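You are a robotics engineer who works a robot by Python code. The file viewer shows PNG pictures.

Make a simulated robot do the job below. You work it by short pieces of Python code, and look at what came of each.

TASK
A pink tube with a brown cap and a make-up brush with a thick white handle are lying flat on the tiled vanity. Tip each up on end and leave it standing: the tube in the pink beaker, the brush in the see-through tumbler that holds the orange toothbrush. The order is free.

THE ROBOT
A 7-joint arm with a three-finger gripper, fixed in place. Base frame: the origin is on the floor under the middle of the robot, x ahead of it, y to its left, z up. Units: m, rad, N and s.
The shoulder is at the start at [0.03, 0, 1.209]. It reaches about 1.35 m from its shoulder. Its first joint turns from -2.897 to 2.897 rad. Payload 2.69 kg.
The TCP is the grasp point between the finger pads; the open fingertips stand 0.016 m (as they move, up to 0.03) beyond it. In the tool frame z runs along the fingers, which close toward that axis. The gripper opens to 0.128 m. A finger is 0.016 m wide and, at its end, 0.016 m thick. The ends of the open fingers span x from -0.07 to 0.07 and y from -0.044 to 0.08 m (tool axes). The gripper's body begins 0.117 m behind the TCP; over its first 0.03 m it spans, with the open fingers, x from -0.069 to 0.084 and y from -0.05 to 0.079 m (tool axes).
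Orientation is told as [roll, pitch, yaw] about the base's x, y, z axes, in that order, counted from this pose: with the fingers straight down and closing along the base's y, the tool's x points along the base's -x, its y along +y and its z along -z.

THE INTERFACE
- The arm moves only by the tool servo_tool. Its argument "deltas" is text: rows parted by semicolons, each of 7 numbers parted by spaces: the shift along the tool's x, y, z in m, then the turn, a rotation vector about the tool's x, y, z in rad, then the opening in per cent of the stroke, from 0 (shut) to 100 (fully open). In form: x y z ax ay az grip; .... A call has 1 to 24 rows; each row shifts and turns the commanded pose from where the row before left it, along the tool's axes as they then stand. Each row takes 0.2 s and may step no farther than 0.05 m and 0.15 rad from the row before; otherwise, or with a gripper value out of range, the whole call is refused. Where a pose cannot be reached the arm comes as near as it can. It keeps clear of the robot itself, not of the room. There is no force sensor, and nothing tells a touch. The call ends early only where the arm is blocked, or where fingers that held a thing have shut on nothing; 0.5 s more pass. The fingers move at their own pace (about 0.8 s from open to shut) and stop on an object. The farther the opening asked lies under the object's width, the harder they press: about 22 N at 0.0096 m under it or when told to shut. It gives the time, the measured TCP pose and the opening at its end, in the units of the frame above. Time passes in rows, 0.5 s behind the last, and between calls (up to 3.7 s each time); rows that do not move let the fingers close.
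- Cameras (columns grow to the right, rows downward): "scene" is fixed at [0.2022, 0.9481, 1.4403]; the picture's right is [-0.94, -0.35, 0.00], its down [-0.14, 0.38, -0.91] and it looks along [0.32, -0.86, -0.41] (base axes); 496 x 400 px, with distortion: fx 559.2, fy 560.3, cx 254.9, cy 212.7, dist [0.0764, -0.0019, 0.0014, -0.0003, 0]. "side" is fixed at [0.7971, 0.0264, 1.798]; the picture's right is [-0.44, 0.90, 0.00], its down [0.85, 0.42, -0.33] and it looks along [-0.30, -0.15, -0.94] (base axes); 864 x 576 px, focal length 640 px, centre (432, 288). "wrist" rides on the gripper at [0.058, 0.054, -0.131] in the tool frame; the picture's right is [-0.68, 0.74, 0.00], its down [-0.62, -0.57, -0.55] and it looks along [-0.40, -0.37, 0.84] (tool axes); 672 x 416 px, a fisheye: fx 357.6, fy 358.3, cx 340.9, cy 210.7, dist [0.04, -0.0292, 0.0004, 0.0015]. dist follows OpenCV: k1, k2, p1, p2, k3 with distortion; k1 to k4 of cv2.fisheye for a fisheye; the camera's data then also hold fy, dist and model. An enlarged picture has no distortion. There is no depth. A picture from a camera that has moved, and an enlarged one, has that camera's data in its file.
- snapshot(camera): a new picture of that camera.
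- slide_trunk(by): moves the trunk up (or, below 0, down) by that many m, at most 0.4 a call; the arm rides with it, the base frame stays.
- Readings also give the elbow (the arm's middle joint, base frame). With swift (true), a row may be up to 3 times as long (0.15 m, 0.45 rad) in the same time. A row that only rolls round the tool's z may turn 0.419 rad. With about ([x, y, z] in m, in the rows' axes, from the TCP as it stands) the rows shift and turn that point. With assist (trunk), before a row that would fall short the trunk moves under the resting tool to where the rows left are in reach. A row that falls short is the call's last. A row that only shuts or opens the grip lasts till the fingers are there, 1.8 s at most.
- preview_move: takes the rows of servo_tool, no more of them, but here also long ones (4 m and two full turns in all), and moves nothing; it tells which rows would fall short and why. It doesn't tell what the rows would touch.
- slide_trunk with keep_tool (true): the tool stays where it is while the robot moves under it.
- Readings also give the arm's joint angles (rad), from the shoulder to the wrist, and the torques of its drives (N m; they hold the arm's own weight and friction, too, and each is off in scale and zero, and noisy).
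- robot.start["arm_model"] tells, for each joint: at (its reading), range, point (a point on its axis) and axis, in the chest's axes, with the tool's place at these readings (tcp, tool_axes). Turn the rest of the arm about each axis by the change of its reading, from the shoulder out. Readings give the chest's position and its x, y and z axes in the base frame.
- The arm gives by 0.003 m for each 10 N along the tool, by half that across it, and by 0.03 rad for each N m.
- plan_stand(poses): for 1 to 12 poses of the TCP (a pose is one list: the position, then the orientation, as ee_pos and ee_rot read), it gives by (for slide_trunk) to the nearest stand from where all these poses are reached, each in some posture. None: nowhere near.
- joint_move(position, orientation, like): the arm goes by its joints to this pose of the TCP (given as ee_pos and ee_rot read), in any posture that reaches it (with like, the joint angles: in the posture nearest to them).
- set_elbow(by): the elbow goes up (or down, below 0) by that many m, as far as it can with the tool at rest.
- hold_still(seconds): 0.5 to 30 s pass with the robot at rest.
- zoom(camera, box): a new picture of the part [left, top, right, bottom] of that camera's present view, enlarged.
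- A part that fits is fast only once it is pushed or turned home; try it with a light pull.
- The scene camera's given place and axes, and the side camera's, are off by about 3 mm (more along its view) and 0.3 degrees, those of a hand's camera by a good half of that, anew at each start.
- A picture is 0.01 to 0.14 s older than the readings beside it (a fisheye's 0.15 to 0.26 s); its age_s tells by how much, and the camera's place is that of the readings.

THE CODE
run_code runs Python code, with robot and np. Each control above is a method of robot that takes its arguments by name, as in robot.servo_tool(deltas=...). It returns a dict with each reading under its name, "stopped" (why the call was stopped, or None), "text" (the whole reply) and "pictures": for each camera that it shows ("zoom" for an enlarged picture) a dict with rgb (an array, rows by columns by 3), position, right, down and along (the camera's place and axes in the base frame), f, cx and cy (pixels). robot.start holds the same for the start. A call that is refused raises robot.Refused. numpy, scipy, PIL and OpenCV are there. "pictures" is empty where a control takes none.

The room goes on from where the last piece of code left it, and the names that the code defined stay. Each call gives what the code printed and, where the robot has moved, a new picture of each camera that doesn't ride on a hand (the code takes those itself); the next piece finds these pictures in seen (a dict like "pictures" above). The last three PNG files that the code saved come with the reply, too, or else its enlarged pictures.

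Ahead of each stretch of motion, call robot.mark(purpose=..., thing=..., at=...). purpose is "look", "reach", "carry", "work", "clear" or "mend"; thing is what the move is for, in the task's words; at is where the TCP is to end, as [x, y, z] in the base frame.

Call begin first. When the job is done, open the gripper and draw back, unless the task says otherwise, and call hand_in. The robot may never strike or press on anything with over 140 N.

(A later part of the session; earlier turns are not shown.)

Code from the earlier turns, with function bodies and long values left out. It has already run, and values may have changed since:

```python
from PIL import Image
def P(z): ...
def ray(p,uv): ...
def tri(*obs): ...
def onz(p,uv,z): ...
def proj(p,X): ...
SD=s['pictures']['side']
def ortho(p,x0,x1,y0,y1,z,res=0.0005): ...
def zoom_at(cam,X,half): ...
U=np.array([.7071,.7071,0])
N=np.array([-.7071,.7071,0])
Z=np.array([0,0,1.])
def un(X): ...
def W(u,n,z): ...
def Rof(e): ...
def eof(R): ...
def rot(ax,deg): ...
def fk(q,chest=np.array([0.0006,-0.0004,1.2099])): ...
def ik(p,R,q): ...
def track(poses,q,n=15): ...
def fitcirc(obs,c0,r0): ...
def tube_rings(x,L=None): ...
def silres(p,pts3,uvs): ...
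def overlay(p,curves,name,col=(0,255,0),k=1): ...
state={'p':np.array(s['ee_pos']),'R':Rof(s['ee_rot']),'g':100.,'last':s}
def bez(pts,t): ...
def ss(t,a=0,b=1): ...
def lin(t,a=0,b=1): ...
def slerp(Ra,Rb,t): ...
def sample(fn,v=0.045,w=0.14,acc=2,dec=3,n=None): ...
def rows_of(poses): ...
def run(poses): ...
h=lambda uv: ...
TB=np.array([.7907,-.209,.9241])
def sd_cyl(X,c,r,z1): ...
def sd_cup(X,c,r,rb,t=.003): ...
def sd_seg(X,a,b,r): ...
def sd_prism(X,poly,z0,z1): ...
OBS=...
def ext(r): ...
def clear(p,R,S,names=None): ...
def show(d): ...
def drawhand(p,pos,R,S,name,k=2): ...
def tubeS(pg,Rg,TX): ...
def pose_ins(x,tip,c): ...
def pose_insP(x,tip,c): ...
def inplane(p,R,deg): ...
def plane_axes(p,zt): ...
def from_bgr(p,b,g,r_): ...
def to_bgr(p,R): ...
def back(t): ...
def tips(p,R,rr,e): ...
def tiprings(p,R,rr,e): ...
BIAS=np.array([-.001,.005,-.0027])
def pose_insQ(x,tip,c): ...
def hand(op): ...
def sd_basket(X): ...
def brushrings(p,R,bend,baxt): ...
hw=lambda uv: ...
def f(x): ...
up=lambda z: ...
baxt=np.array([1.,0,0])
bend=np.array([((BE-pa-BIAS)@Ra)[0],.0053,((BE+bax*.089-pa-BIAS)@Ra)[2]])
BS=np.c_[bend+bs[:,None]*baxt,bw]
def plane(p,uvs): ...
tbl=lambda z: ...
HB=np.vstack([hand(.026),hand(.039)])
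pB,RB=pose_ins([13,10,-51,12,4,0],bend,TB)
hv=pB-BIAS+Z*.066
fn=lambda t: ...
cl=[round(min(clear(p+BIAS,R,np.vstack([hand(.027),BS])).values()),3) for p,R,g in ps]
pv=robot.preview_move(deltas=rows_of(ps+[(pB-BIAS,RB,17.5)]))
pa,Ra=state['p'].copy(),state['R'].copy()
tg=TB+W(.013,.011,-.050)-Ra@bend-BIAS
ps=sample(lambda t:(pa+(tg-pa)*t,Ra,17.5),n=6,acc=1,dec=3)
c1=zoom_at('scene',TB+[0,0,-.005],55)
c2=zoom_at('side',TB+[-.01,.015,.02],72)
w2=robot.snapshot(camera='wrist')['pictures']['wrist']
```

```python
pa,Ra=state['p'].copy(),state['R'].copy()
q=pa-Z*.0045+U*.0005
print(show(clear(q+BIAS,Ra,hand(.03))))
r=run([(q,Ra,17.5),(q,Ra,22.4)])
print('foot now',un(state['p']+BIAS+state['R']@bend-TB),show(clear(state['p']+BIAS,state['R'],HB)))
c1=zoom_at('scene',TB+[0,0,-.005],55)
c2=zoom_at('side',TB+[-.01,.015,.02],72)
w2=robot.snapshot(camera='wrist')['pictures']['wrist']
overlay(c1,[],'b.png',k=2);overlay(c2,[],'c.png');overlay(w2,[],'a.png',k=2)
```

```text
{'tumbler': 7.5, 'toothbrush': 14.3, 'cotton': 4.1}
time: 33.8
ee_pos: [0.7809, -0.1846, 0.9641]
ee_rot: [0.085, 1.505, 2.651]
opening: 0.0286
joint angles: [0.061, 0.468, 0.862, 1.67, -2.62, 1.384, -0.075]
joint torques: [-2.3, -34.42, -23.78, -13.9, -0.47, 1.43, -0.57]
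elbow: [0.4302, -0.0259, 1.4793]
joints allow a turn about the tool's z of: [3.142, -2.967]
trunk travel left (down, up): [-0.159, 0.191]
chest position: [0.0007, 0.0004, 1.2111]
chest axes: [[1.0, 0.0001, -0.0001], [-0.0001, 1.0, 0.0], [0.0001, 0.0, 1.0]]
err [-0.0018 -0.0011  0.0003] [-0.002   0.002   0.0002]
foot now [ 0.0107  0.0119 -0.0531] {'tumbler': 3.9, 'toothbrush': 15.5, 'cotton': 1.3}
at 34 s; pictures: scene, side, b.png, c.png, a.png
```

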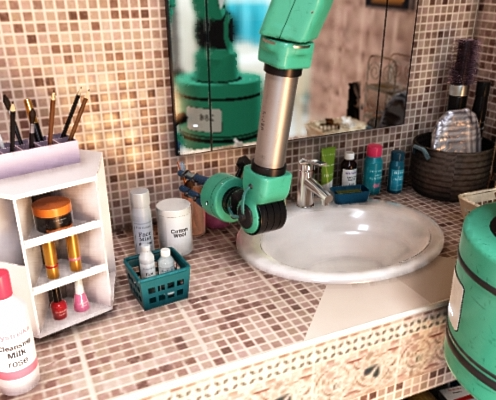

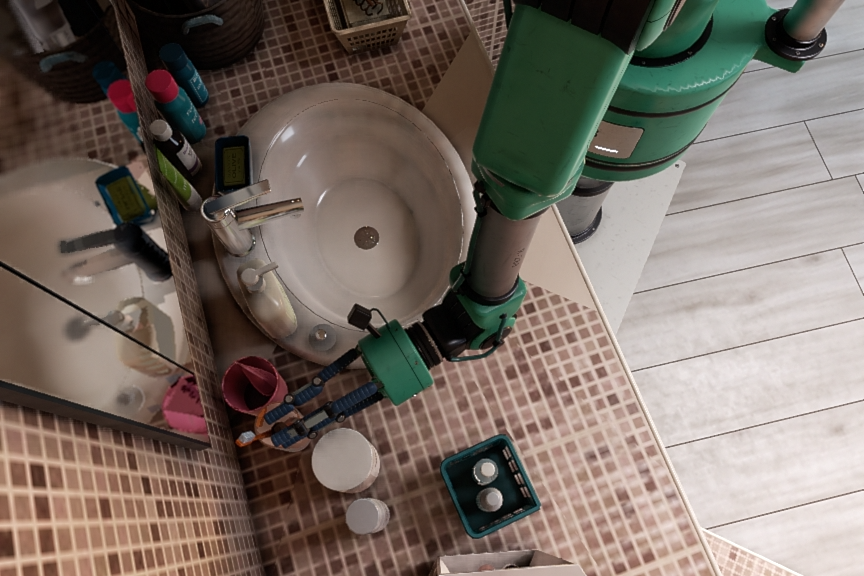

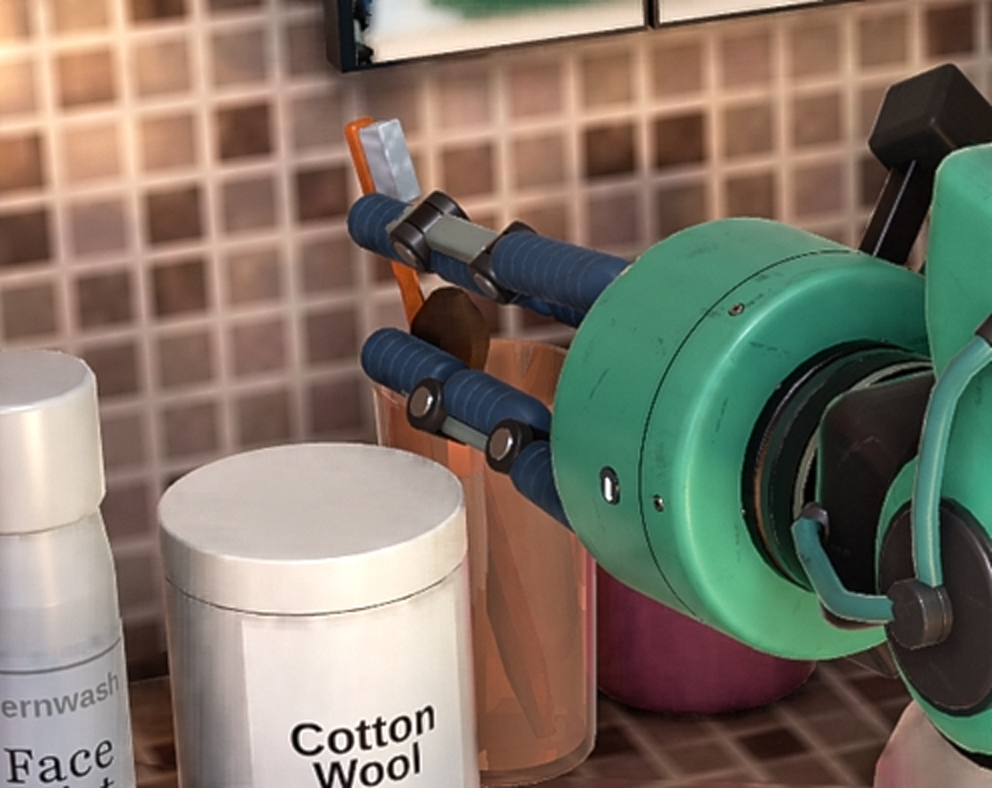

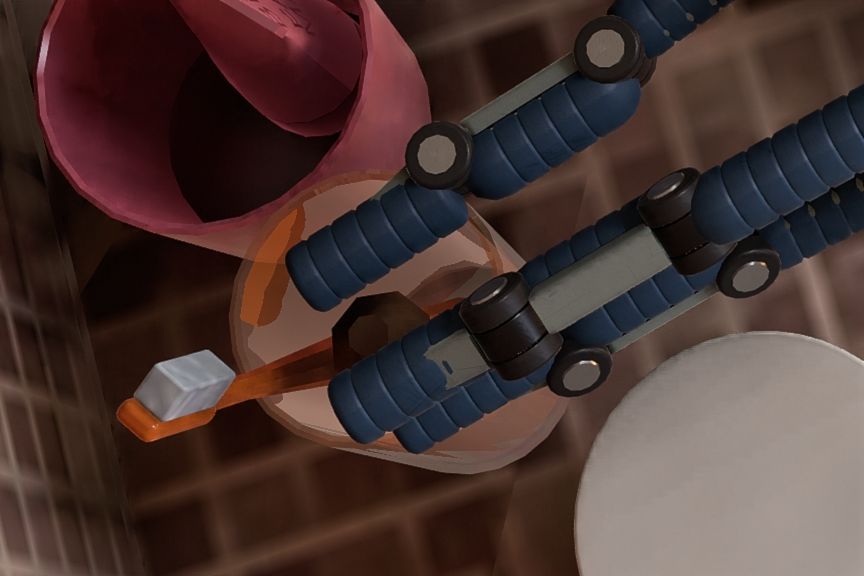

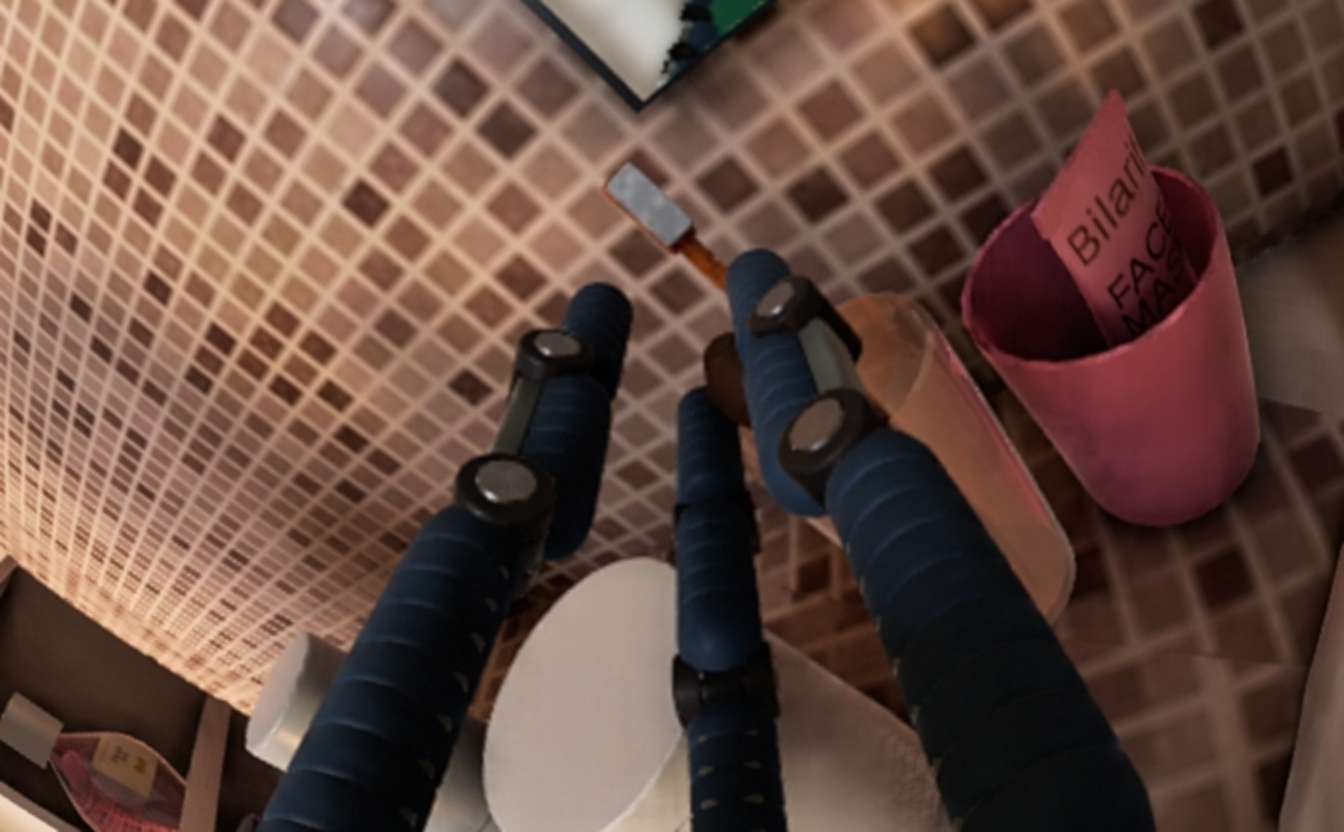

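```python
print('brush top',tri((c1,h((447,291))),(c2,(367,328))))
pa,Ra=state['p'].copy(),state['R'].copy()
bk=-Ra[:,2];pe=pa+bk*.11+Z*.085
ps=[(pa+Z*.006,Ra,27),(pa+Z*.02+bk*.004,Ra,32),(pa+Z*.042+bk*.02,Ra,42),(pa+Z*.062+bk*.052,Ra,60),(pa+Z*.078+bk*.088,Ra,82),(pe,Ra,100)]
print([show(clear(p+BIAS,R,hand(g*.00128))) for p,R,g in ps])
robot.mark(purpose='clear',thing='make-up brush with a thick white handle, in the see-through tumbler',at=[float(x) for x in pe])
r=run(ps)
c1=zoom_at('scene',TB+[-.01,-.02,-.025],55)
c2=zoom_at('side',TB+[-.0,-.03,0],85)
w2=robot.snapshot(camera='wrist')['pictures']['wrist']
overlay(c1,[],'b.png',k=2);overlay(c2,[],'c.png');overlay(w2,[],'a.png',k=2)
```

```text
brush top (array([ 0.7956, -0.1984,  0.9538]), [0.0016, 0.0016])
[{'tumbler': 11.8, 'toothbrush': 15.8, 'cotton': 7.8}, {'tumbler': 23.2, 'toothbrush': 22.8, 'cotton': 16.3}, {}, {}, {}, {}]
time: 35.7
ee_pos: [0.6908, -0.1244, 1.0569]
ee_rot: [0.064, 1.498, 2.636]
opening: 0.1274
joint angles: [-0.061, 0.209, 0.855, 1.958, -2.505, 1.403, -0.075]
joint torques: [-2.36, -27.15, -21.15, -12.73, -0.29, 1.35, -0.65]
elbow: [0.347, 0.0179, 1.577]
joints allow a turn about the tool's z of: [3.142, -2.967]
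trunk travel left (down, up): [-0.159, 0.191]
chest position: [0.0011, 0.0003, 1.2111]
chest axes: [[1.0, 0.0001, -0.0005], [-0.0001, 1.0, 0.0], [0.0005, 0.0, 1.0]]
err [0.002  0.0004 0.0006] [ 0.006  -0.0071  0.0005]
at 36 s; pictures: scene, side, b.png, c.png, a.png
```

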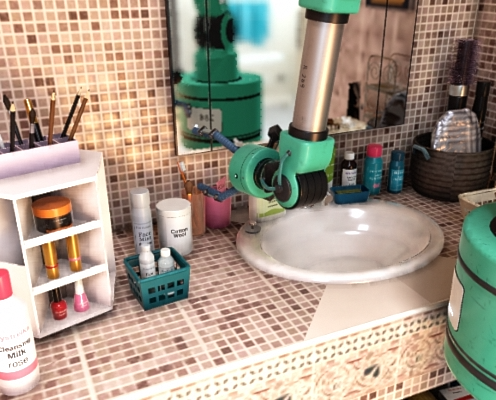

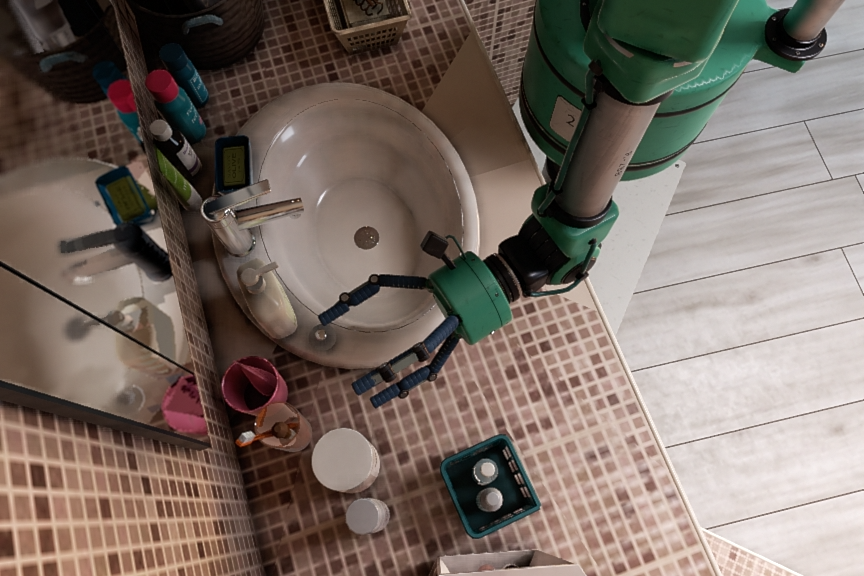

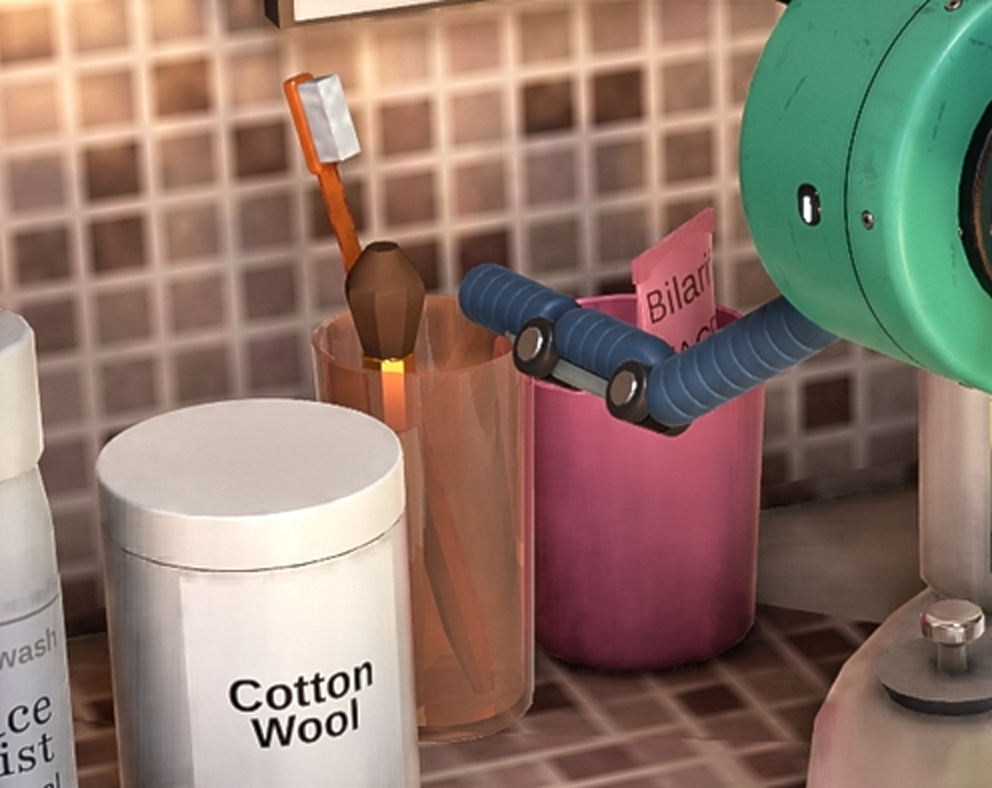

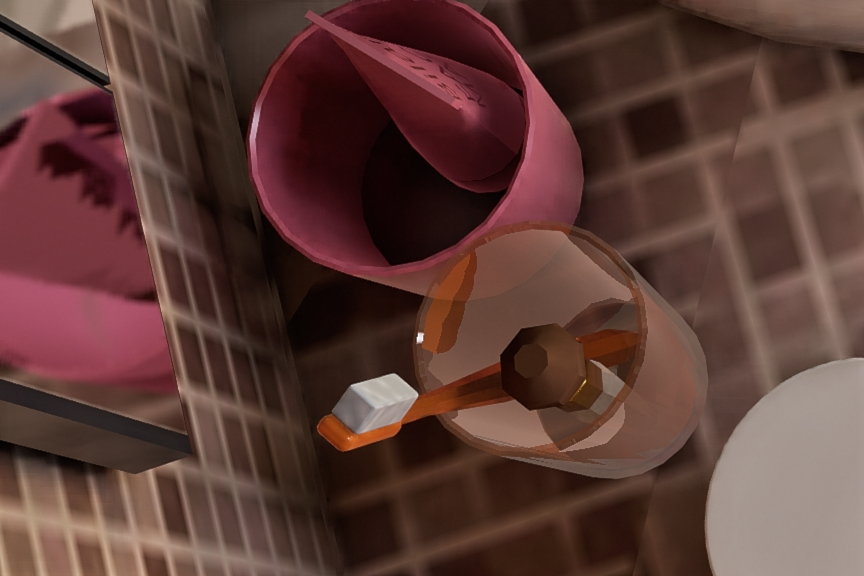

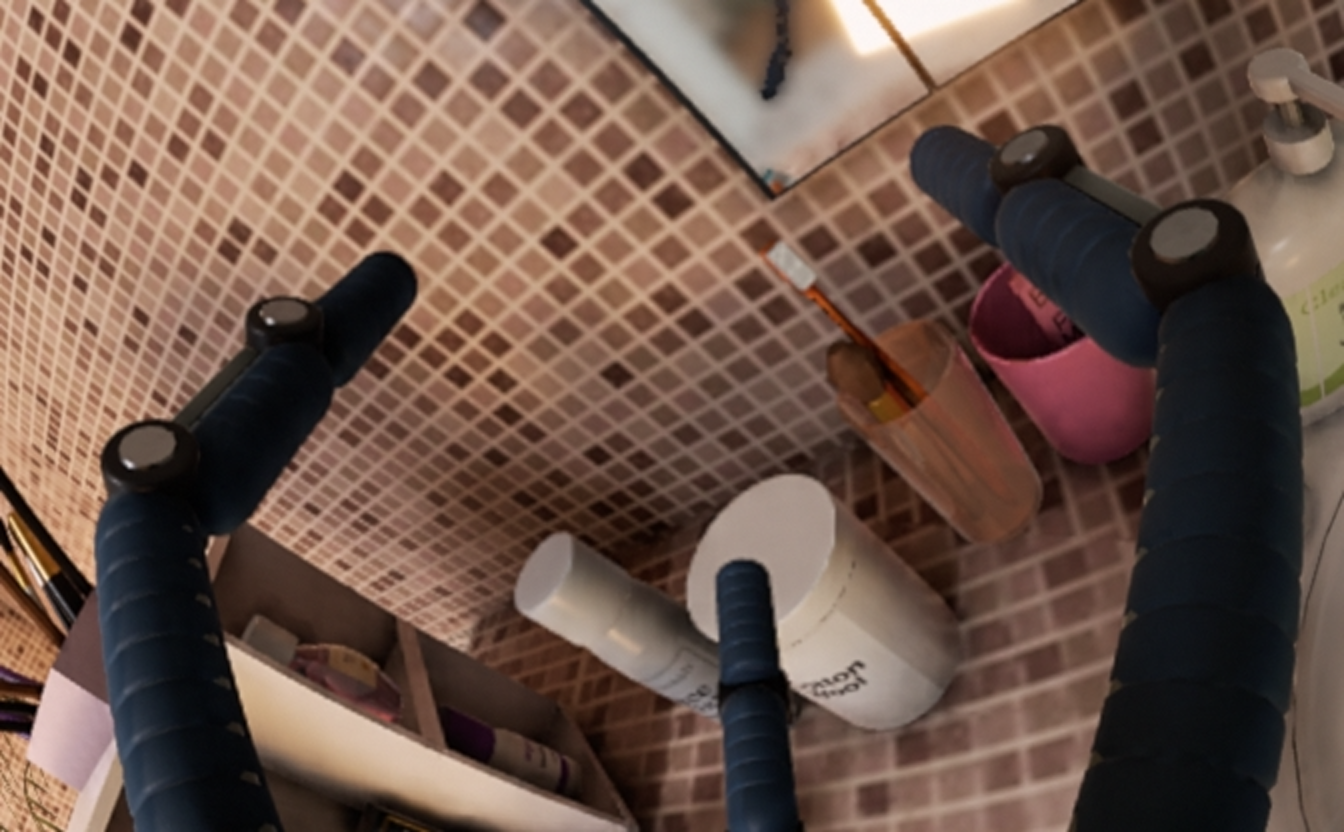

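```python
print('brush top',tri((c1,h((382,246))),(c2,(531,361))))
print('tube top',tri((c1,h((632,262))),(c2,(460,108))),tri((c1,h((712,208))),(c2,(308,13))))
print('toothbrush top',tri((c1,h((296,77))),(c2,(328,438))),'was [0.8369 -0.2162 0.9888]')
now=robot.snapshot(camera='side')['pictures']['side']
d=np.abs(now['rgb'].astype(int)-SD['rgb'].astype(int)).max(2)
Image.fromarray(np.clip(d*3,0,255).astype(np.uint8)).save('d.png')
```

```text
brush top (array([ 0.7964, -0.1973,  0.9543]), [0.0013, 0.0013])
tube top (array([ 0.7471, -0.2536,  0.9358]), [0.0009, 0.0009]) (array([ 0.7434, -0.3038,  0.9353]), [0.0014, 0.0014])
toothbrush top (array([ 0.8338, -0.2224,  0.9907]), [0.001, 0.001]) was [0.8369 -0.2162 0.9888]
at 36 s; pictures: d.png
```

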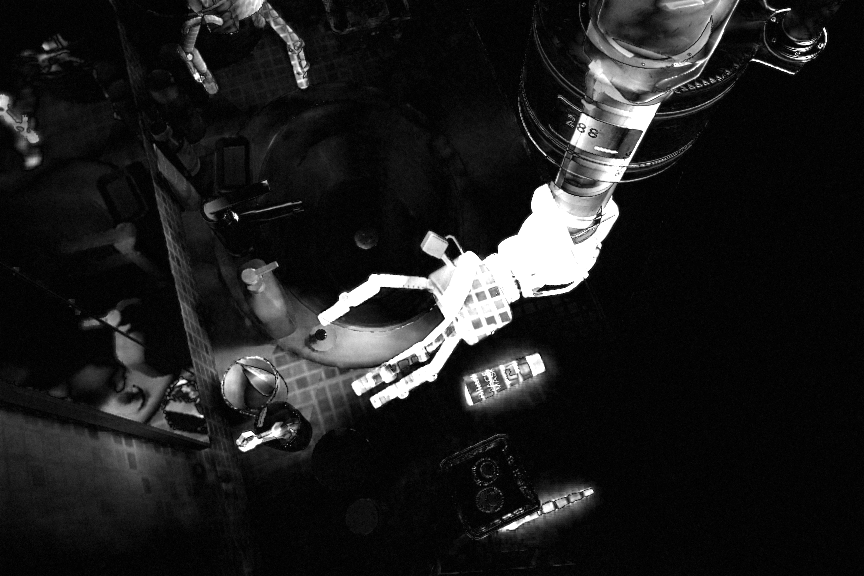

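Request:
hand_in()

```text
Handed in.
```

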